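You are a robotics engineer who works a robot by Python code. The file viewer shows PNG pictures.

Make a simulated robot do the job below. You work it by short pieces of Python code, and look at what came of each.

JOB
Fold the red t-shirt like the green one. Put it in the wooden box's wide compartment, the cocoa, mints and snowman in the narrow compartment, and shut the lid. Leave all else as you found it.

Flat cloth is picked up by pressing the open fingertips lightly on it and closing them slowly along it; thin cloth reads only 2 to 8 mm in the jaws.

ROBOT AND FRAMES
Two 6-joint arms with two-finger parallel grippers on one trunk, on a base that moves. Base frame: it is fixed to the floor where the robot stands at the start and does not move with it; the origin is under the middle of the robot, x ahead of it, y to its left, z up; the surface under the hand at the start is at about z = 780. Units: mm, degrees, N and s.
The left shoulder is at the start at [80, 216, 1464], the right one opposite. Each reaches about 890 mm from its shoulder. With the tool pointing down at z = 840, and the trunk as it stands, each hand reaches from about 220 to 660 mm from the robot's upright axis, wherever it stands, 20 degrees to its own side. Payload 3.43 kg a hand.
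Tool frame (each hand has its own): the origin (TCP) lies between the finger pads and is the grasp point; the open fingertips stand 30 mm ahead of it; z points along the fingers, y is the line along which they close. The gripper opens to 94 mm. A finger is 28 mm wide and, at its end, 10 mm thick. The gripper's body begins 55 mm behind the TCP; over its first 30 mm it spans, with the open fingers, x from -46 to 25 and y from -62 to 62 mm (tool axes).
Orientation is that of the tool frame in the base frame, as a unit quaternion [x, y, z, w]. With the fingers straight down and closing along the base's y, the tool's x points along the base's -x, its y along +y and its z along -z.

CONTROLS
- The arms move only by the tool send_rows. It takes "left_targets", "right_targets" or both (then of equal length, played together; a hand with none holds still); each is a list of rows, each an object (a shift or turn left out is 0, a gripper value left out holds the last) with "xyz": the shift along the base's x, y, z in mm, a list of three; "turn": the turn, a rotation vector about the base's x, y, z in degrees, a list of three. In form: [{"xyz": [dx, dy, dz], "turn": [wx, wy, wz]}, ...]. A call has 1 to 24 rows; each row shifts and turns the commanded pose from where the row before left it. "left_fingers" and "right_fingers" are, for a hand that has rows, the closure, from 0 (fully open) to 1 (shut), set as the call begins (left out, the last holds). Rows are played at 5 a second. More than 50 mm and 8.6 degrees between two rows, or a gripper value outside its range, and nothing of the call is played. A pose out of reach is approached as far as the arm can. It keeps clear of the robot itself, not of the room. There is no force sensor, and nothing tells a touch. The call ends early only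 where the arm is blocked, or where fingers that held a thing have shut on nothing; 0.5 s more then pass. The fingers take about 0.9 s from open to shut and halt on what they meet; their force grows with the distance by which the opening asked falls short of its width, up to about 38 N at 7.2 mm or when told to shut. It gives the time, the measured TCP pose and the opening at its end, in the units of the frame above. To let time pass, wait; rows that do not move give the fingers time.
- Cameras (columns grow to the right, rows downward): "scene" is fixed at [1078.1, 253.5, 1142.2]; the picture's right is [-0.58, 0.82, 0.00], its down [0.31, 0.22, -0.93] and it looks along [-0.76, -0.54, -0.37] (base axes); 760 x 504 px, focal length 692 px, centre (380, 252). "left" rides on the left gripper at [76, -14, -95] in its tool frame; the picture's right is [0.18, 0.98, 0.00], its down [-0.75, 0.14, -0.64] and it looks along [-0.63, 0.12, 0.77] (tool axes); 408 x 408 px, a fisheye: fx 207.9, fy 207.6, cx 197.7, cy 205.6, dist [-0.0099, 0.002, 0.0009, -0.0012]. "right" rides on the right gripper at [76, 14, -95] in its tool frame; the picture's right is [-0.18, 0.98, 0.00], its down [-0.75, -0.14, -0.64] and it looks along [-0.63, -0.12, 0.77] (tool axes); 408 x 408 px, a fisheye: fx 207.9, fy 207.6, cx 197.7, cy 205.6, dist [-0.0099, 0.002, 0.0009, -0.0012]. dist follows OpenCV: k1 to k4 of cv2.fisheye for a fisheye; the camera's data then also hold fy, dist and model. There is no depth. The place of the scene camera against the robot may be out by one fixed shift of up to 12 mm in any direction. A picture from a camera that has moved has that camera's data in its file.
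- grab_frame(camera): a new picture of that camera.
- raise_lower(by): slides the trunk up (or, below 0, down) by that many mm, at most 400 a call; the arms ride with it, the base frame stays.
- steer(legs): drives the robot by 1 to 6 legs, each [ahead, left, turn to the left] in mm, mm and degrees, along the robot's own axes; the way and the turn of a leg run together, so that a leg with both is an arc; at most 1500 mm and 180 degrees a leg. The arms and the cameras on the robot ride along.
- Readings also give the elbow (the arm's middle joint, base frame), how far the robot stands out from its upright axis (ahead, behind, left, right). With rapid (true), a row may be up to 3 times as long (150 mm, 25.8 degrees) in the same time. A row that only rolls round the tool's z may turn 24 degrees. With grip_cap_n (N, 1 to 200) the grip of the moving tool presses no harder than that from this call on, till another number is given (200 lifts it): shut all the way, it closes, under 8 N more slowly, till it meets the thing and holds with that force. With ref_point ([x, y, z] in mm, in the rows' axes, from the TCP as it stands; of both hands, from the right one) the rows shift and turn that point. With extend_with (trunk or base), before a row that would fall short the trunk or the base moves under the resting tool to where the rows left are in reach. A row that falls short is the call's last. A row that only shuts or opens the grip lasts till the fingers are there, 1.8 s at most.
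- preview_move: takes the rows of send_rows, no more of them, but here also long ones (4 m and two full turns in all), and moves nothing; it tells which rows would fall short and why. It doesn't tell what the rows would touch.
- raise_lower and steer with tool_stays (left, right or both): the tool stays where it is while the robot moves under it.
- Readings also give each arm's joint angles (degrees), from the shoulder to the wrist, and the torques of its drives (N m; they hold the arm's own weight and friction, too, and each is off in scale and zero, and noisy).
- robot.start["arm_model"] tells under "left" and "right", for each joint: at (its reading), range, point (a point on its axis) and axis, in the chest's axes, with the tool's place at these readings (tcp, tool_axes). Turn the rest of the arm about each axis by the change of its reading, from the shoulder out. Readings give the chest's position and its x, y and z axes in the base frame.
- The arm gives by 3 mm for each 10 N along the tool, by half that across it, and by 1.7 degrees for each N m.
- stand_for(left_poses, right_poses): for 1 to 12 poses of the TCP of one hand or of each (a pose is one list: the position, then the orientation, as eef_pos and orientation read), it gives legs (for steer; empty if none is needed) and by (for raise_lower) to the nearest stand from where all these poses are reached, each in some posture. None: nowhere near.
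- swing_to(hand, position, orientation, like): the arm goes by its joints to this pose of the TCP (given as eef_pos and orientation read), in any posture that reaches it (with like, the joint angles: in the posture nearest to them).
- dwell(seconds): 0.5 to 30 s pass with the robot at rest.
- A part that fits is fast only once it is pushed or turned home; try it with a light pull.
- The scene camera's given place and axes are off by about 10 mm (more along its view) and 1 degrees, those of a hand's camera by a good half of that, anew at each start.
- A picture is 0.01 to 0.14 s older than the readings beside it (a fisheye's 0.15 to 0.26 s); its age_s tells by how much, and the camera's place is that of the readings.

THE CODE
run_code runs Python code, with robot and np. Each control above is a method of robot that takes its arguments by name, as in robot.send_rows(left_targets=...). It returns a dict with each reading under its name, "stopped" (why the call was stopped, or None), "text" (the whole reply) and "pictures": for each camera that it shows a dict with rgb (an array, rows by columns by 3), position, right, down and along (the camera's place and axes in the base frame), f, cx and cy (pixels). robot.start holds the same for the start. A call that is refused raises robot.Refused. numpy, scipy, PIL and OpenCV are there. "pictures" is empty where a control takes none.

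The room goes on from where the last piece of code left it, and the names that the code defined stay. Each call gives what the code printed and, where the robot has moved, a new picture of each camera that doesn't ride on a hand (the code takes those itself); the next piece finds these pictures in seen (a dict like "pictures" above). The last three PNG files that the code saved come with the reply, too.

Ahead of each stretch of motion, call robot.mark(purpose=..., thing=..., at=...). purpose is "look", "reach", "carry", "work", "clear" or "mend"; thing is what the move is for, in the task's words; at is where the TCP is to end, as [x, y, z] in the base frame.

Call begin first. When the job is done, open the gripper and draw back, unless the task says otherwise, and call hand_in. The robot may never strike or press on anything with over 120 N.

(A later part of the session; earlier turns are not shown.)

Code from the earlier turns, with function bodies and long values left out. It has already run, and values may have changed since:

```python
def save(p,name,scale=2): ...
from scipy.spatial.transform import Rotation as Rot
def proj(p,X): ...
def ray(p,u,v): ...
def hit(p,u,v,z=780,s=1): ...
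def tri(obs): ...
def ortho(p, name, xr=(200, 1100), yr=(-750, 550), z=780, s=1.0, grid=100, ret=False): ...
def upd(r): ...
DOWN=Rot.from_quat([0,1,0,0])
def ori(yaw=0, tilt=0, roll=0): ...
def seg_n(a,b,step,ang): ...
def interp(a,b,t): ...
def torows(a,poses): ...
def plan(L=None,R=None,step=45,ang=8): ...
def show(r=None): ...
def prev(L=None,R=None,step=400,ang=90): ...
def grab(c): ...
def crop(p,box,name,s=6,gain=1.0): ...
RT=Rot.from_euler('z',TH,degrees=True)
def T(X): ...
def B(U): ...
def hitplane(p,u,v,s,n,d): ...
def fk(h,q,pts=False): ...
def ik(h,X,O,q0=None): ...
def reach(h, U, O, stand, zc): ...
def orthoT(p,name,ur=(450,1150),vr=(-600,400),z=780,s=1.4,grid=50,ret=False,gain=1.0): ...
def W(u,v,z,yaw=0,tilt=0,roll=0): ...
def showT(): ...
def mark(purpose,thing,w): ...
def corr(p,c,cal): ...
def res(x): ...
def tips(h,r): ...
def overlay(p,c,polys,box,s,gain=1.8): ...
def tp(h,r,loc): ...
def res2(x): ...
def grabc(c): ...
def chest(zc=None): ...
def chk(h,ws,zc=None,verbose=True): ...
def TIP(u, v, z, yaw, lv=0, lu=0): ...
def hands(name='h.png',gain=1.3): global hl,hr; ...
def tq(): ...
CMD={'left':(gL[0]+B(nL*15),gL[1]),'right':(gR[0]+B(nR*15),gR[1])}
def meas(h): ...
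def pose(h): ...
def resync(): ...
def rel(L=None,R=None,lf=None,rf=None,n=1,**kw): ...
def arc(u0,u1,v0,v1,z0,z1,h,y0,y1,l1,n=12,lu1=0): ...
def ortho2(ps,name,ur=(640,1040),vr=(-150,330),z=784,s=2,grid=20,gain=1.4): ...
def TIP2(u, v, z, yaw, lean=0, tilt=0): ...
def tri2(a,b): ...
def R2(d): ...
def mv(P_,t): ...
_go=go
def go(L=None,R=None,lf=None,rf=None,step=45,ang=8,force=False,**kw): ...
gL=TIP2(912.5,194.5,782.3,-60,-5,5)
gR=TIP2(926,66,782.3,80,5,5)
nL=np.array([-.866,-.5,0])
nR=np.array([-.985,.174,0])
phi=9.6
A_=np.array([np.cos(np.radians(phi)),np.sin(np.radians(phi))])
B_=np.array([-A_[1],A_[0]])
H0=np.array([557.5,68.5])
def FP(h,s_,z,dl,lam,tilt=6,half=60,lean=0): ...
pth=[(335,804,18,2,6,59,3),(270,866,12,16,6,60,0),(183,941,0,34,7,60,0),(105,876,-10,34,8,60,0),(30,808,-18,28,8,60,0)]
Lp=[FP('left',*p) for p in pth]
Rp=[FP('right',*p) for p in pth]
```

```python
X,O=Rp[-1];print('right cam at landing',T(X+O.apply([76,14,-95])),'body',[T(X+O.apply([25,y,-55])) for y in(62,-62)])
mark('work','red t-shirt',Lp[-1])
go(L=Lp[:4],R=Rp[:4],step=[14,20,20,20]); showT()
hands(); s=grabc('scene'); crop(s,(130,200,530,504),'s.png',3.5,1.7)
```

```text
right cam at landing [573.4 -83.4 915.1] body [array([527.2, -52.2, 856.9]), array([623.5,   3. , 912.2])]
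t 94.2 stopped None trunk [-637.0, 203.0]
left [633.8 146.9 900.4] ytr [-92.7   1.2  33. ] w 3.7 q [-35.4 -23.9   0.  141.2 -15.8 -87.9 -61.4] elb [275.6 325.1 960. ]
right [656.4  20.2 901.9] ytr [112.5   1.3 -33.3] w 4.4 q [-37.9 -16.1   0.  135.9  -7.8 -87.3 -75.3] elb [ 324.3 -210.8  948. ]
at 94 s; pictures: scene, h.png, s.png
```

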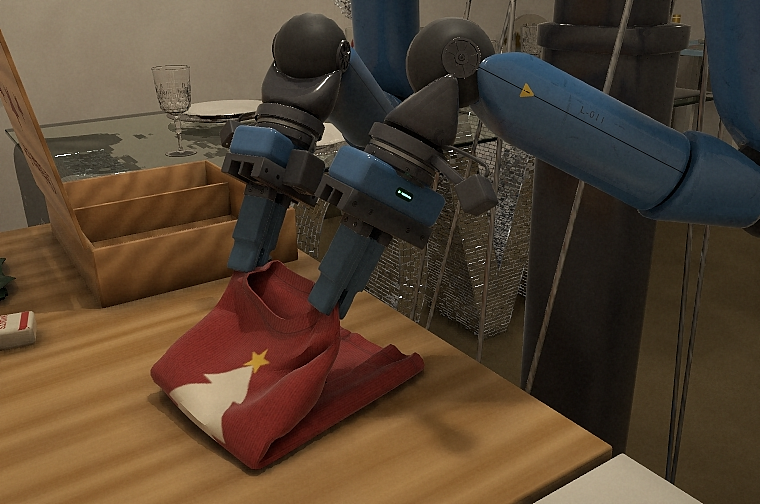

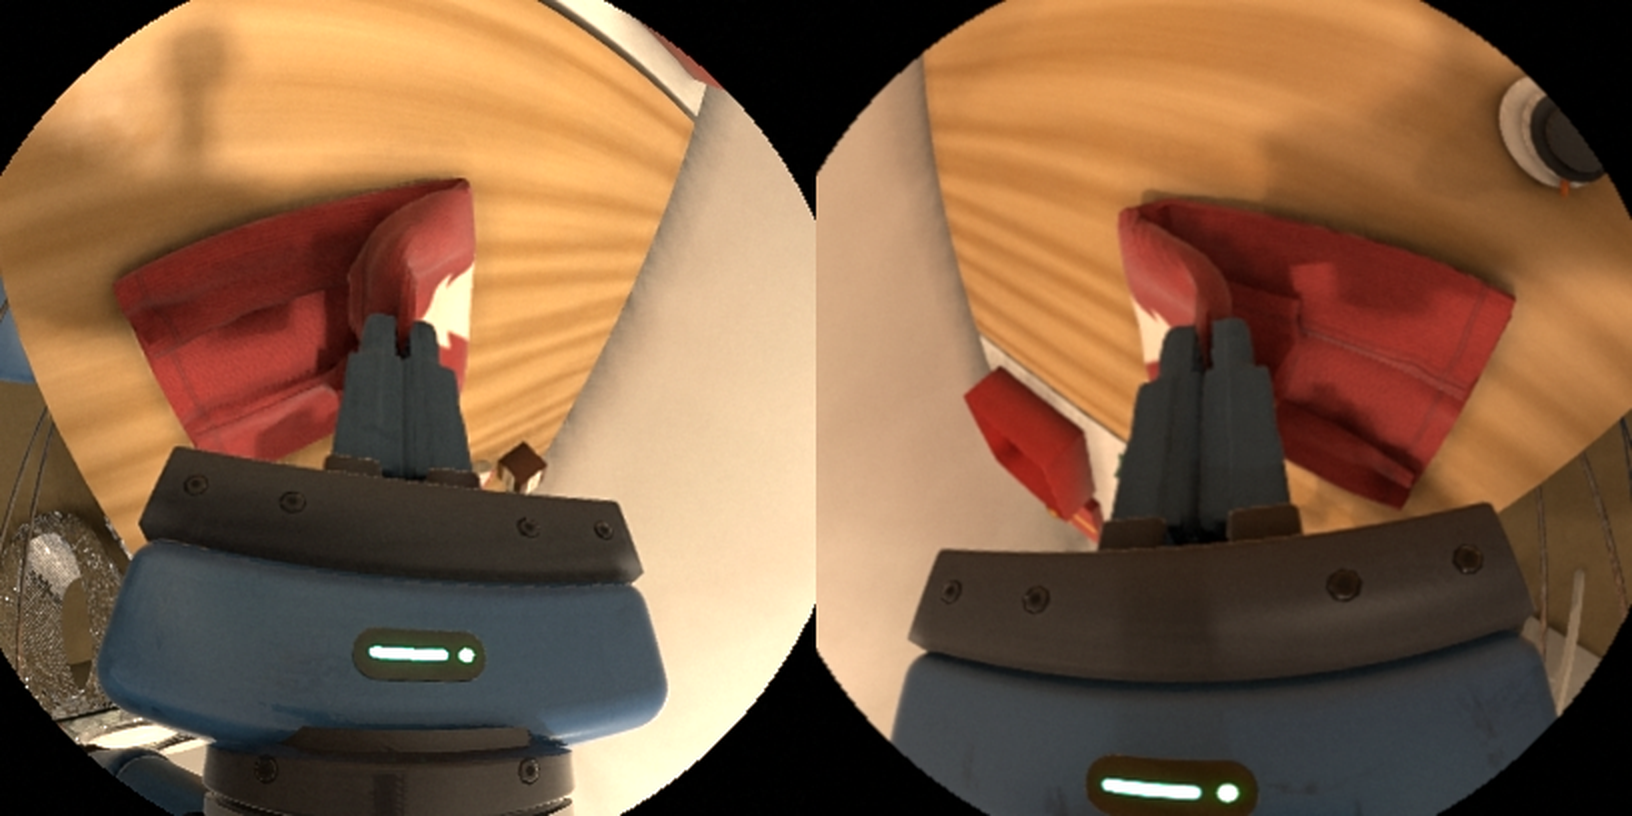

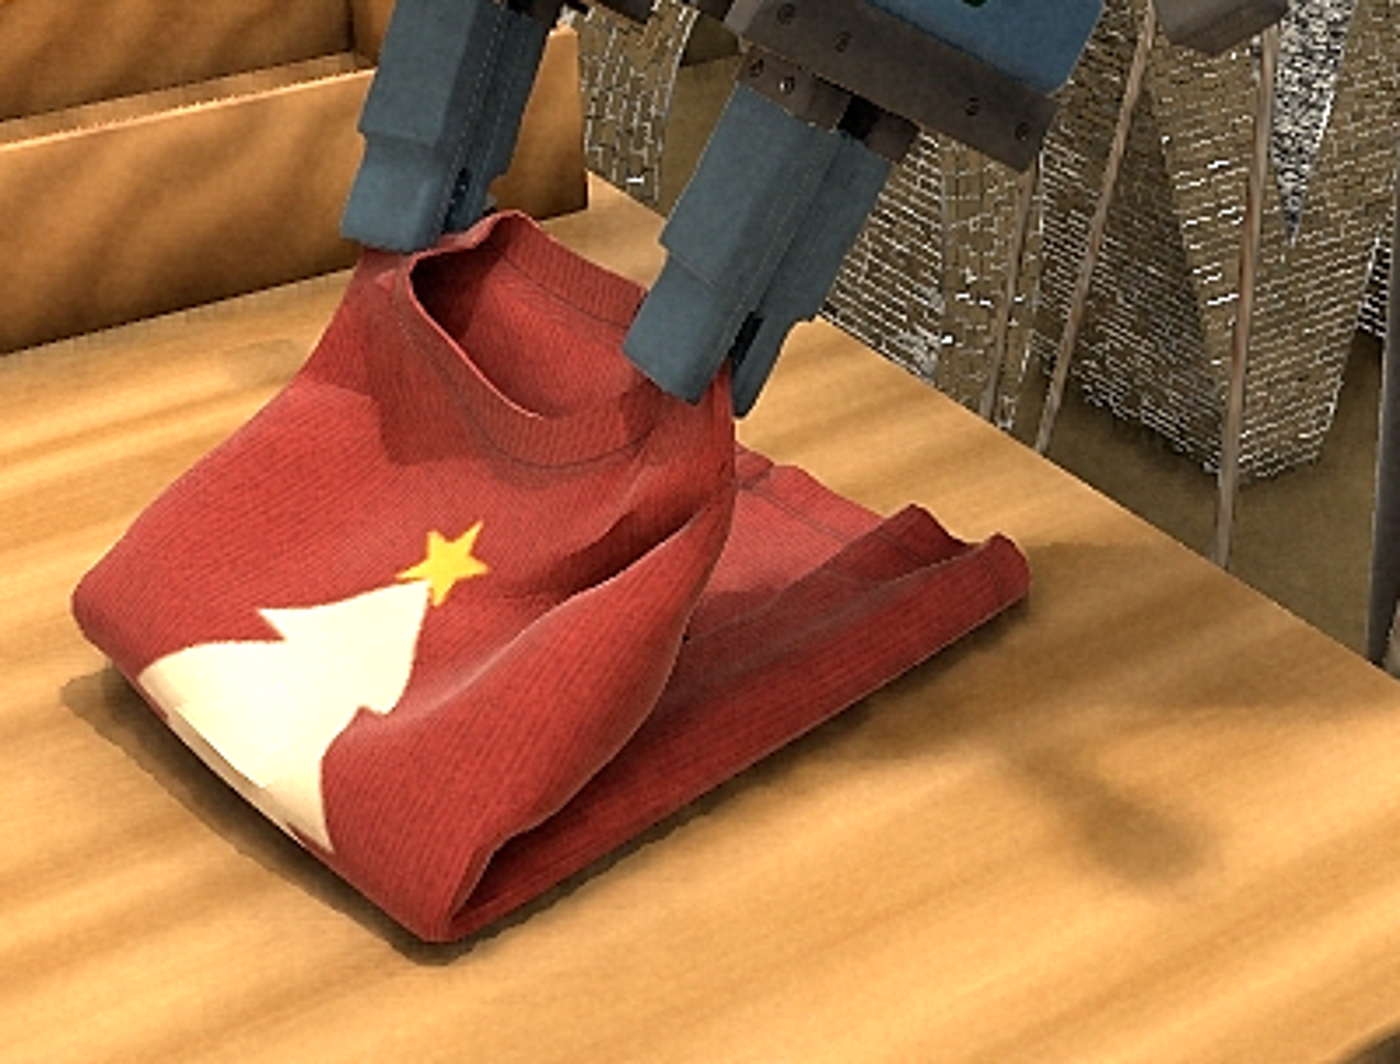

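```python
ortho2([hl,hr],'o.png',ur=(500,820),vr=(-60,240),z=786,s=3,grid=20,gain=1.4)
for nm,a,b in [('foldL',(130+440/3.5,200+925/3.5),(466/2,183/2))]:
    X,e=tri([(s,a[0]-.5,a[1]-.5,1),(hl,*b,1)]);print(nm,T(X),e)
X,e=tri([(s,130+75/3.5-.5,200+600/3.5-.5,1),(hr,(1121-816)/2,212/2,1)]);print('foldR',T(X),e)
```

```text
foldL [747.8 192.2 788.1] [1.6, 1.6]
foldR [776.9  35.5 803.9] [0.2, 0.2]
at 94 s; pictures: o.png
```

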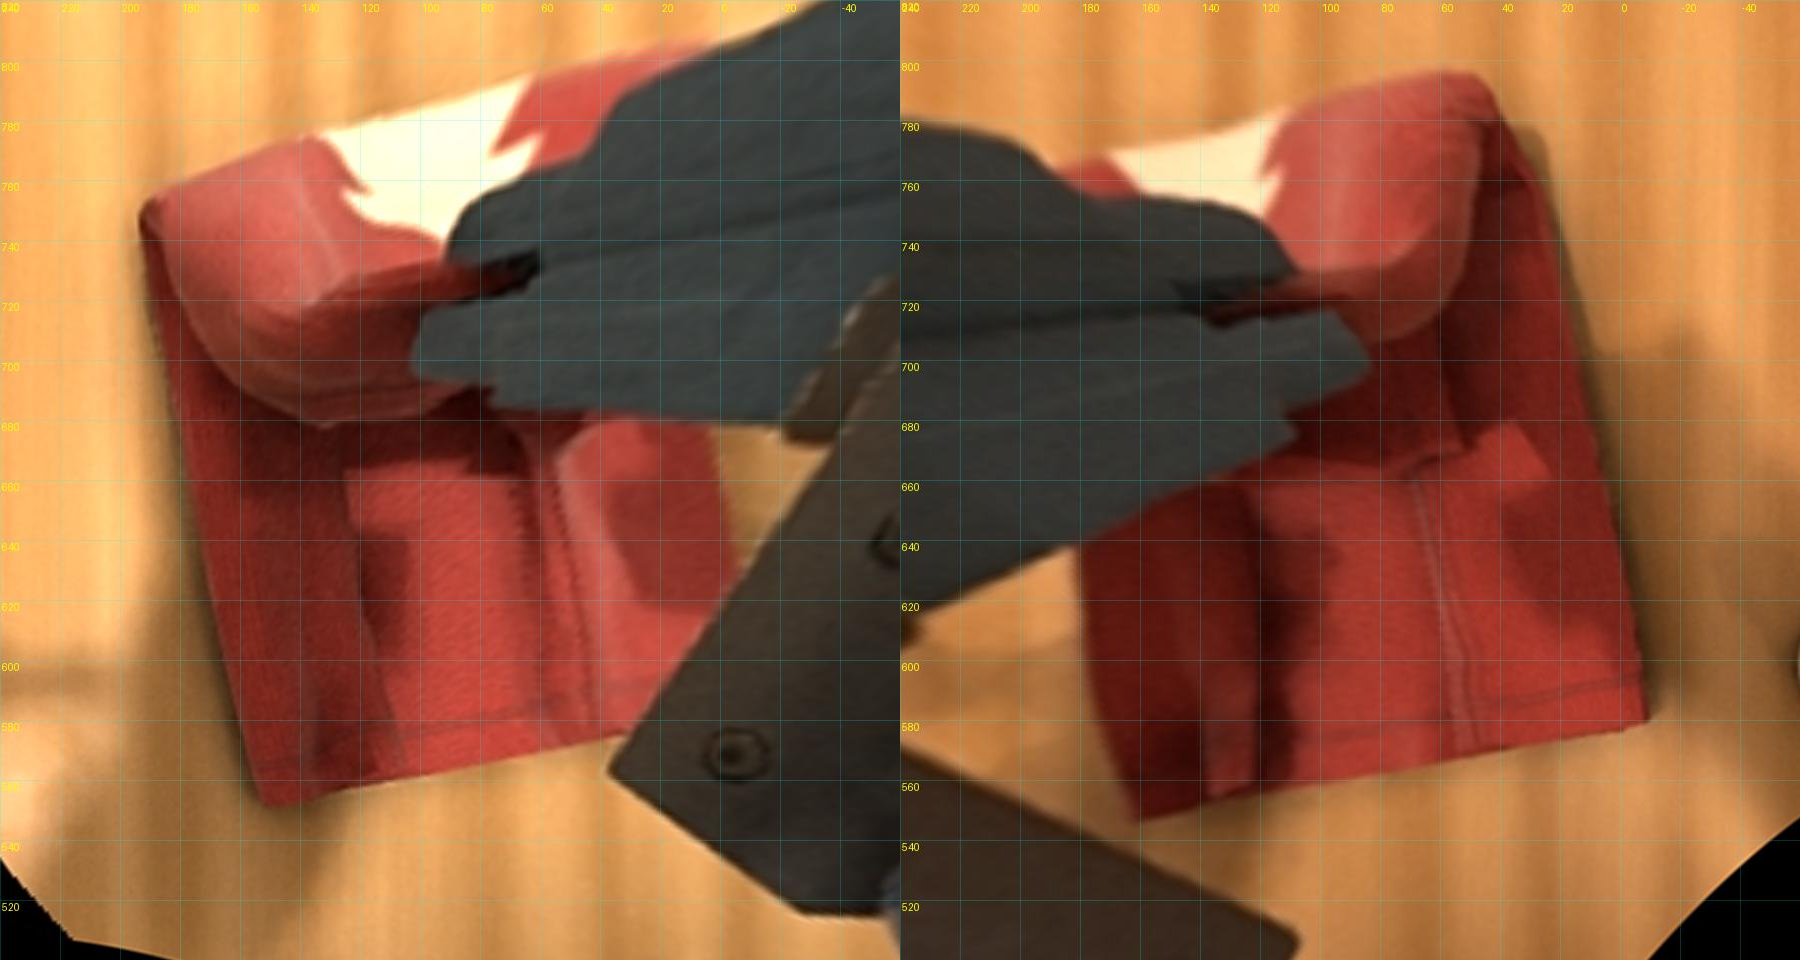

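```python
H0=np.array([565,74.])
pth=[(62,842,-14,31,8,61,0),(30,809,-18,28,8,62,0)]
Lp=[FP('left',*p) for p in pth];Rp=[FP('right',*p) for p in pth]
go(L=Lp,R=Rp,step=15); showT()
hands(); s=grabc('scene'); crop(s,(130,230,530,504),'s.png',3.5,1.7)
ortho2([hl,hr],'o.png',ur=(500,820),vr=(-60,240),z=792,s=3,grid=20,gain=1.4)
```

```text
t 96.2 stopped None trunk [-637.0, 203.0]
left [570.7 141.8 835.3] ytr [-99.6  -1.1  26.6] w 3.7 q [-45.  -32.4   0.  136.  -15.8 -82.1 -56.4] elb [252.6 375.2 980. ]
right [593.4  12.1 835.7] ytr [119.2  -1.1 -26.2] w 4.4 q [-44.9 -24.7   0.  131.8  -8.2 -82.1 -74.4] elb [ 292.7 -254.6  961. ]
at 98 s; pictures: scene, h.png, s.png, o.png
```

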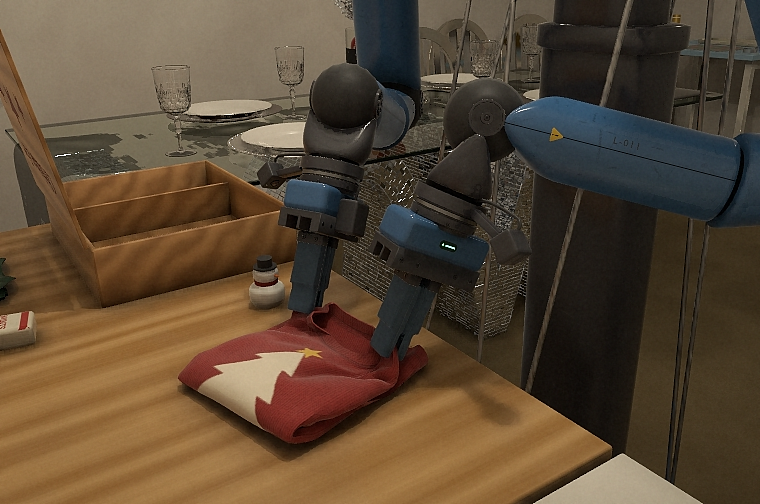

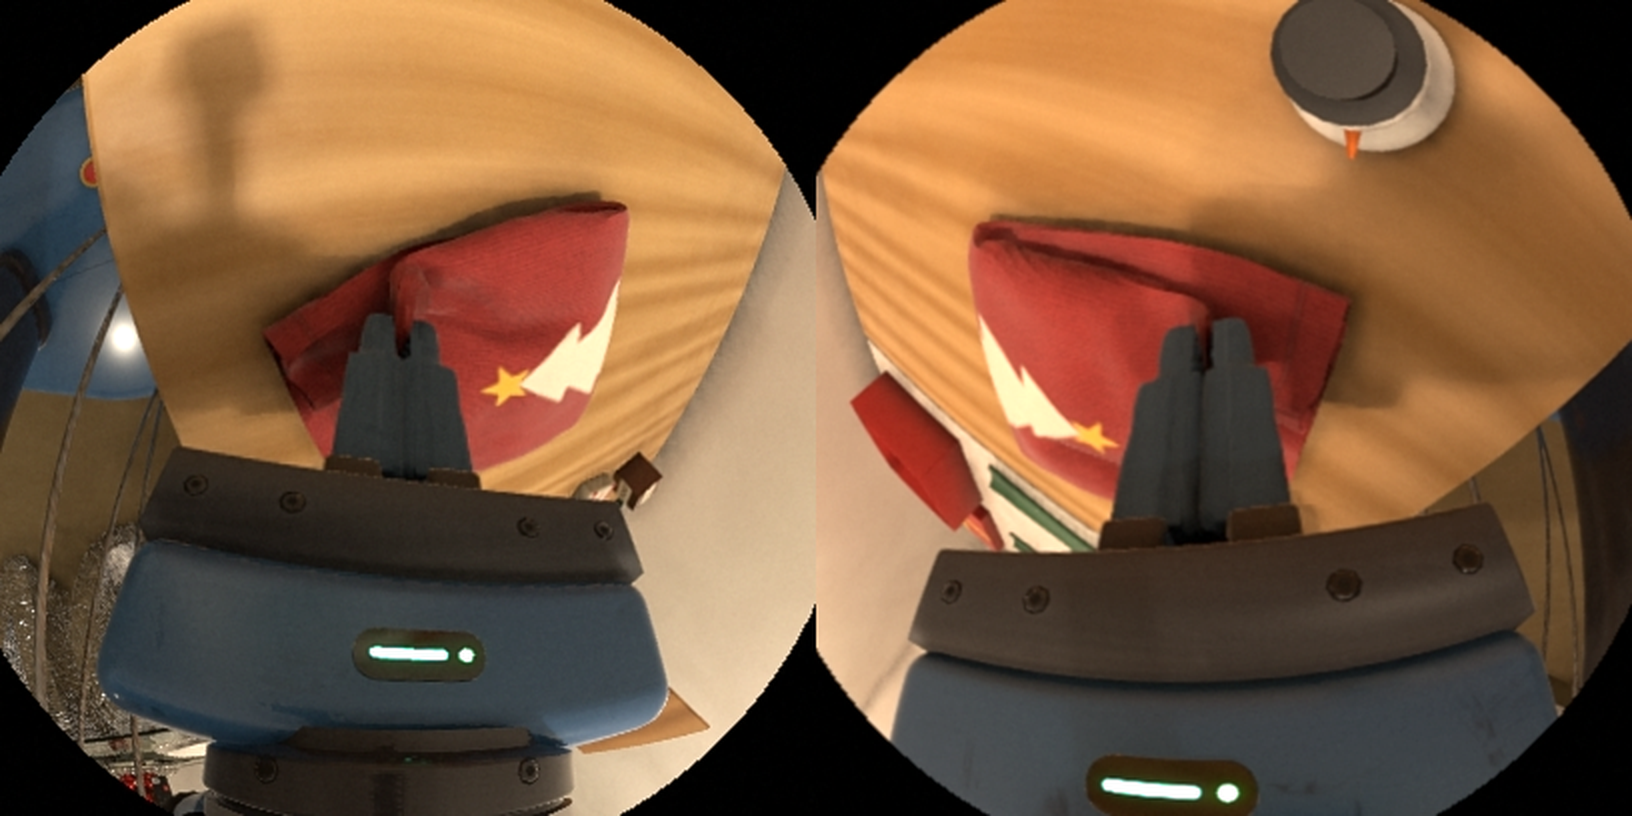

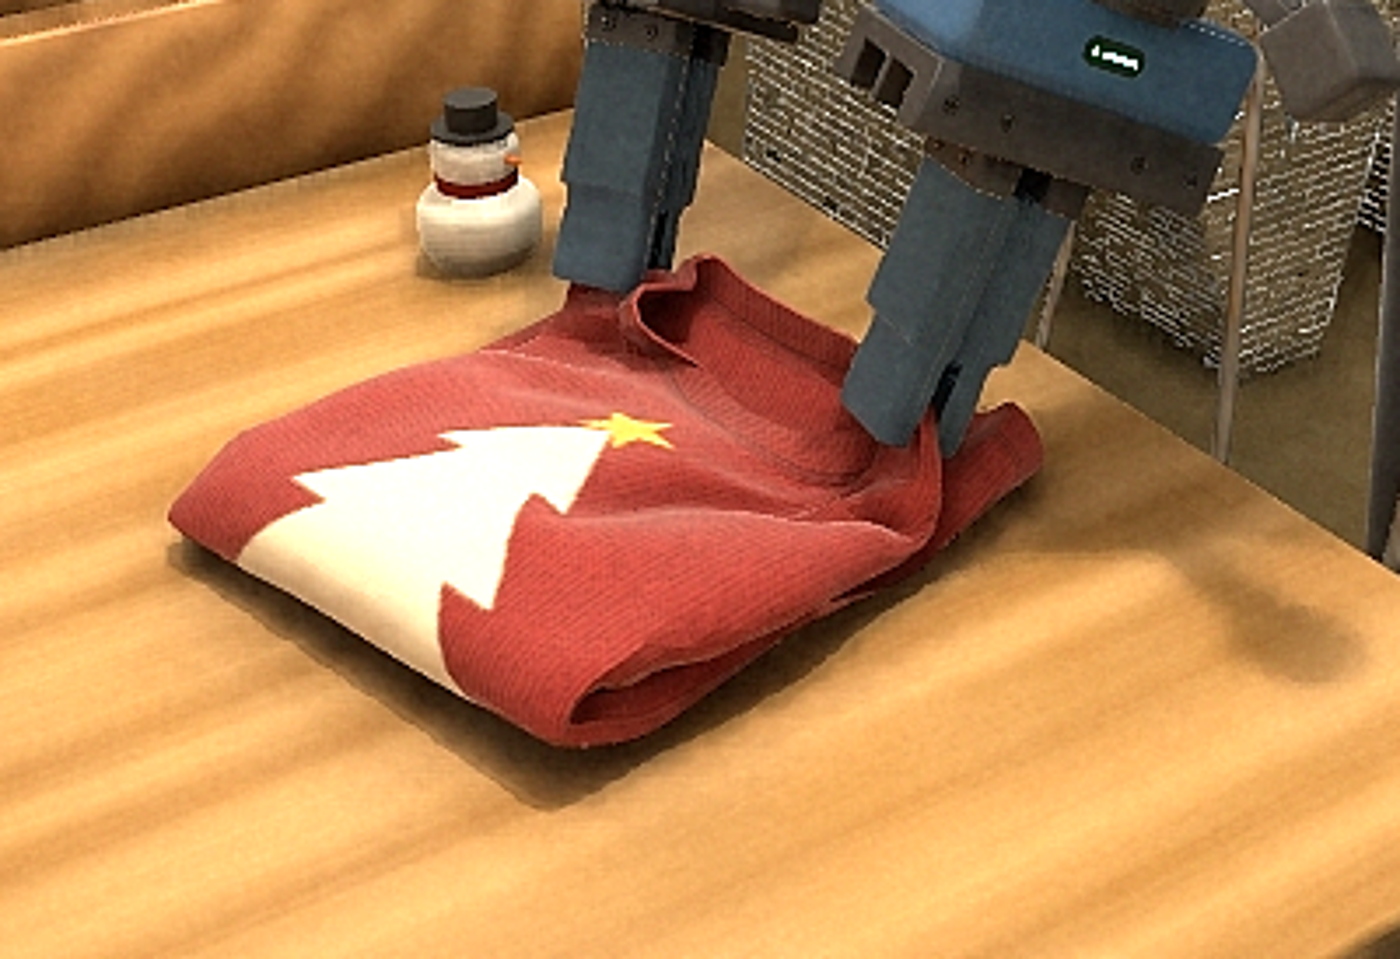

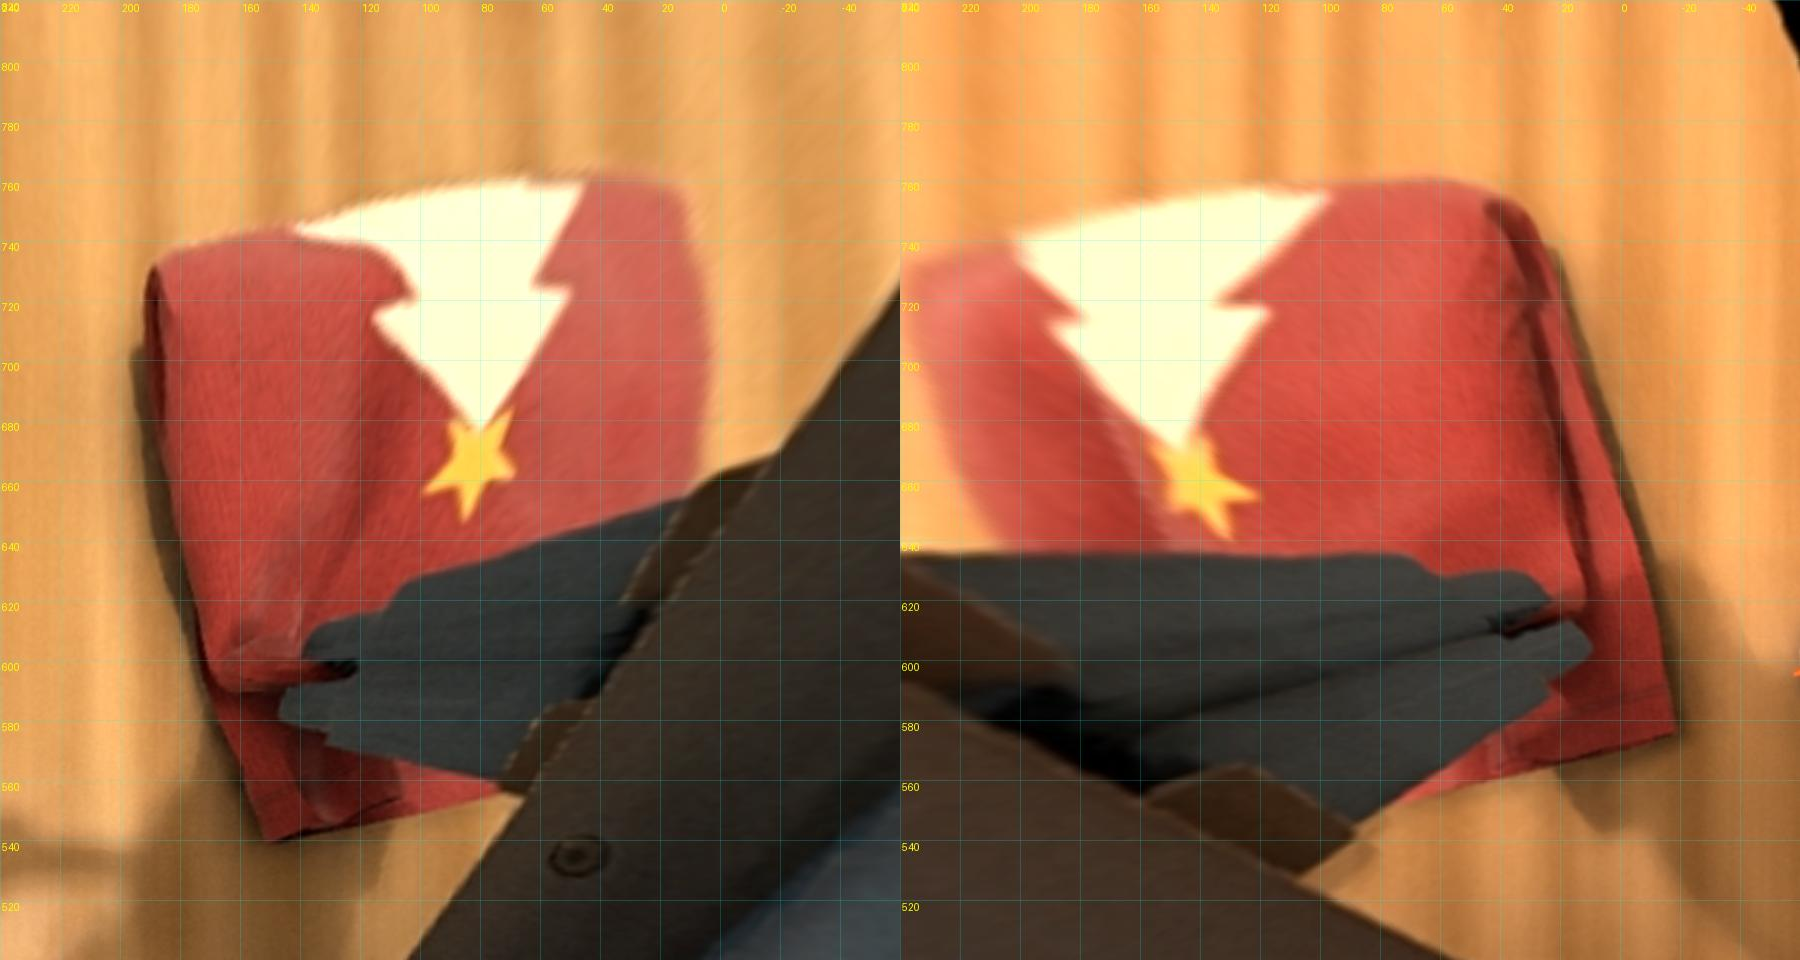

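```python
H0=np.array([565.5,69.])
go(L=[FP('left',16,806,-18,28,8,63)],R=[FP('right',16,806,-18,28,8,63)],step=7)
pth=[(14,809,-18,28,8,63,0),(3,828,-18,27,8,66,0),(10,890,-10,25,8,85,0)]
Lp=[FP('left',*p) for p in pth];Rp=[FP('right',*p) for p in pth]
mark('clear','red t-shirt',Lp[-1])
go(L=Lp,R=Rp,lf=0.75,rf=0.75,step=[1.9,12,30]); showT()
hands(); s=grabc('scene'); crop(s,(130,230,530,504),'s.png',3.5,1.7)
ortho2([hl,hr],'o.png',ur=(500,820),vr=(-60,240),z=798,s=3,grid=20,gain=1.4)
```

```text
Traceback (most recent call last):
  File "code56", line 7, in <module>
    go(L=Lp,R=Rp,lf=0.75,rf=0.75,step=[1.9,12,30]); showT()
    ~~^^^^^^^^^^^^^^^^^^^^^^^^^^^^^^^^^^^^^^^^^^^^
  File "code50", line 9, in go
    if e.max()>1: raise RuntimeError(f'{h} out of reach {e}')
                  ^^^^^^^^^^^^^^^^^^^^^^^^^^^^^^^^^^^^^^^^^^^
RuntimeError: left out of reach [ 0.  0.  0.  0.  0. 24.]
at 99 s; pictures: scene
```

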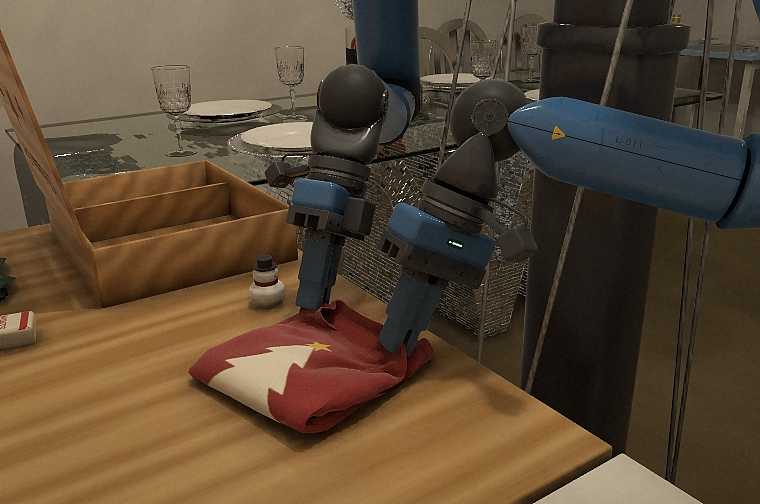

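```python
showT(); hands(); s=grabc('scene'); crop(s,(130,230,530,504),'s.png',3.5,1.7)
ortho2([hl,hr],'o.png',ur=(500,820),vr=(-60,240),z=786,s=3,grid=20,gain=1.4)
print([T(meas(h)[0]+meas(h)[1].apply([0,0,30])) for h in('left','right')])
```

```text
t 98.9 stopped None trunk [-637.0, 203.0]
left [557.1 136.  832.6] ytr [-99.5  -1.2  26.6] w 3.7 q [-50.4 -33.4   0.  136.  -17.7 -82.6 -51.1] elb [260.  389.7 983. ]
right [580.4   4.  833. ] ytr [119.1  -1.  -26.3] w 4.4 q [-46.1 -27.5   0.  133.   -8.8 -80.6 -73. ] elb [ 282.7 -267.9  967. ]
[array([570.4, 134.3, 805.8]), array([592.2,  10.1, 806.1])]
at 100 s; pictures: h.png, s.png, o.png
```

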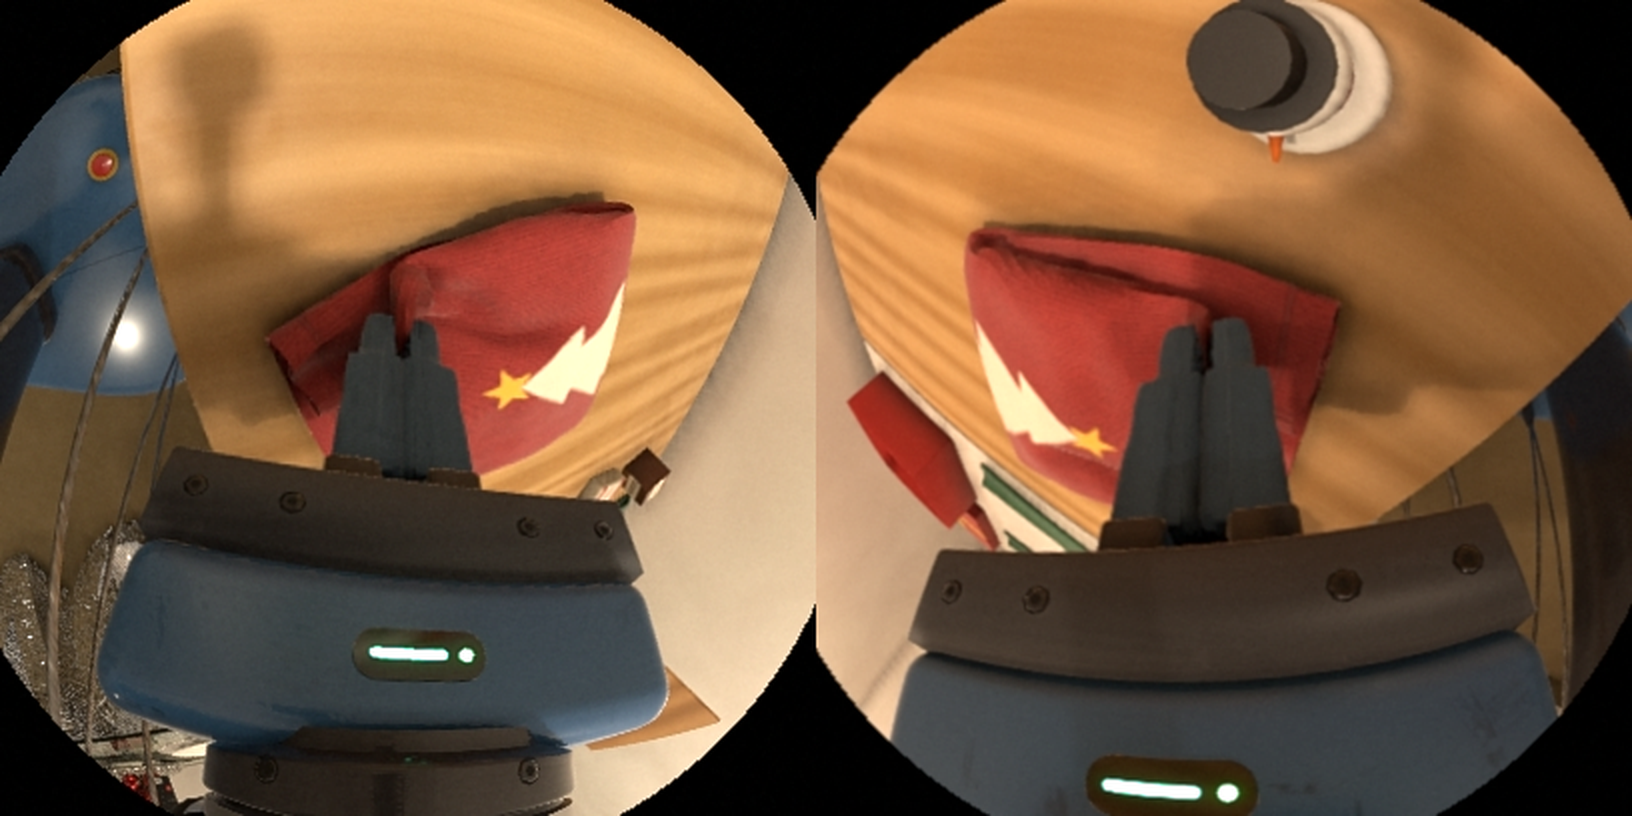

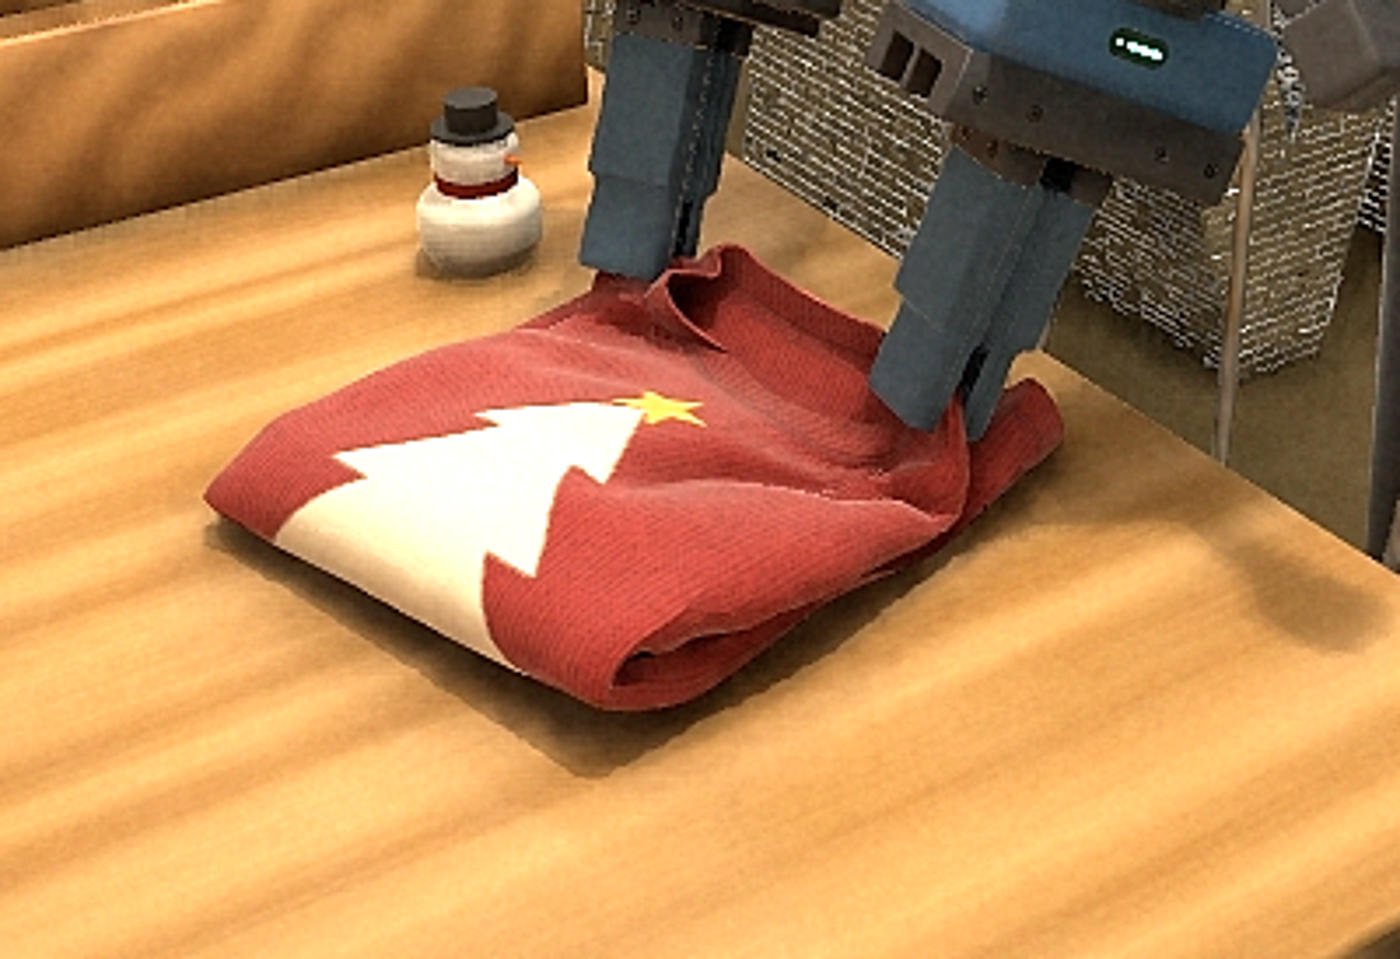

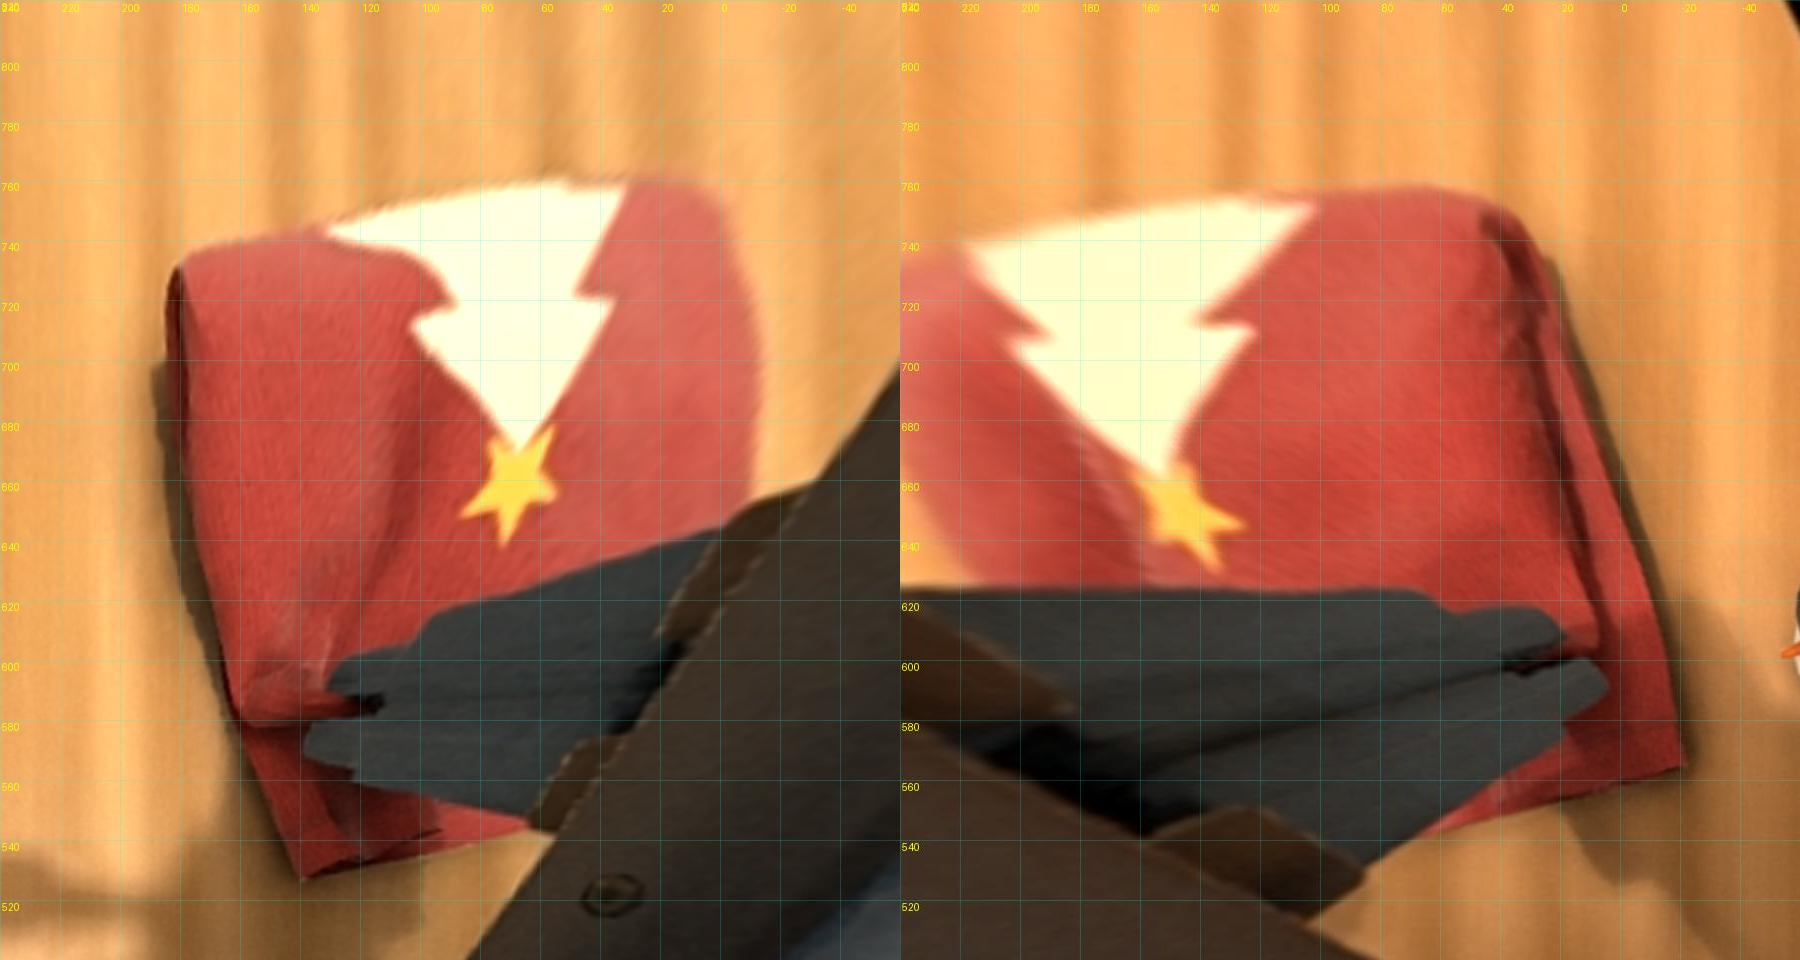

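```python
pth=[(14,809,-18,28,8,63,0),(2,828,-18,26,8,65,0),(8,850,-15,22,8,70,0),(60,900,-5,20,8,95,0)]
Lp=[FP('left',*p) for p in pth];Rp=[FP('right',*p) for p in pth]
print(chk('left',Lp,None,False),chk('right',Rp,None,False))
mark('clear','red t-shirt',Lp[-1])
go(L=Lp,R=Rp,lf=0.75,rf=0.75,step=[1.9,12,25,35]); showT()
hands(); s=grabc('scene'); crop(s,(130,230,530,504),'s.png',3.5,1.7)
ortho2([hl,hr],'o.png',ur=(480,800),vr=(-60,240),z=798,s=3,grid=20,gain=1.4)
```

```text
[ 0.  0.  0. 12.] [0. 0. 0. 0.]
Traceback (most recent call last):
  File "code58", line 6, in <module>
    go(L=Lp,R=Rp,lf=0.75,rf=0.75,step=[1.9,12,25,35]); showT()
    ~~^^^^^^^^^^^^^^^^^^^^^^^^^^^^^^^^^^^^^^^^^^^^^^^
  File "code50", line 9, in go
    if e.max()>1: raise RuntimeError(f'{h} out of reach {e}')
                  ^^^^^^^^^^^^^^^^^^^^^^^^^^^^^^^^^^^^^^^^^^^
RuntimeError: left out of reach [ 0.  0.  0.  0.  0.  0.  2. 12.]
at 100 s; pictures: none, as the robot has not moved
```

```python
pth=[(14,809,-18,28,8,63,0),(2,828,-18,26,8,65,0),(8,850,-15,24,8,66,0),(70,880,-8,24,8,66,0),(190,880,0,12,8,66,0)]
Lp=[FP('left',*p) for p in pth];Rp=[FP('right',*p) for p in pth]
print(chk('left',Lp,None,False),chk('right',Rp,None,False))
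mark('clear','red t-shirt',Lp[-1])
go(L=Lp,R=Rp,lf=0.75,rf=0.75,step=[1.9,12,25,35,42]); showT()
hands(); s=grabc('scene'); crop(s,(130,230,530,504),'s.png',3.5,1.7)
ortho2([hl,hr],'o.png',ur=(480,800),vr=(-60,240),z=798,s=3,grid=20,gain=1.4)
```

```text
[0. 0. 0. 0. 0.] [0. 0. 0. 0. 0.]
t 102.8 stopped None trunk [-637.0, 203.0]
left [735.4 169.  908. ] ytr [-81.9   7.9  12. ] w 23.5 q [ -13.3    2.4    0.   124.5    3.2 -112.9  -67. ] elb [420.1 249.9 945. ]
right [758.6  31.  908.2] ytr [101.4   8.2 -12.1] w 23.5 q [ -24.6   10.4    0.   114.3    5.1 -110.9  -72.7] elb [ 467.8 -126.2  956. ]
at 103 s; pictures: scene, h.png, s.png, o.png
```

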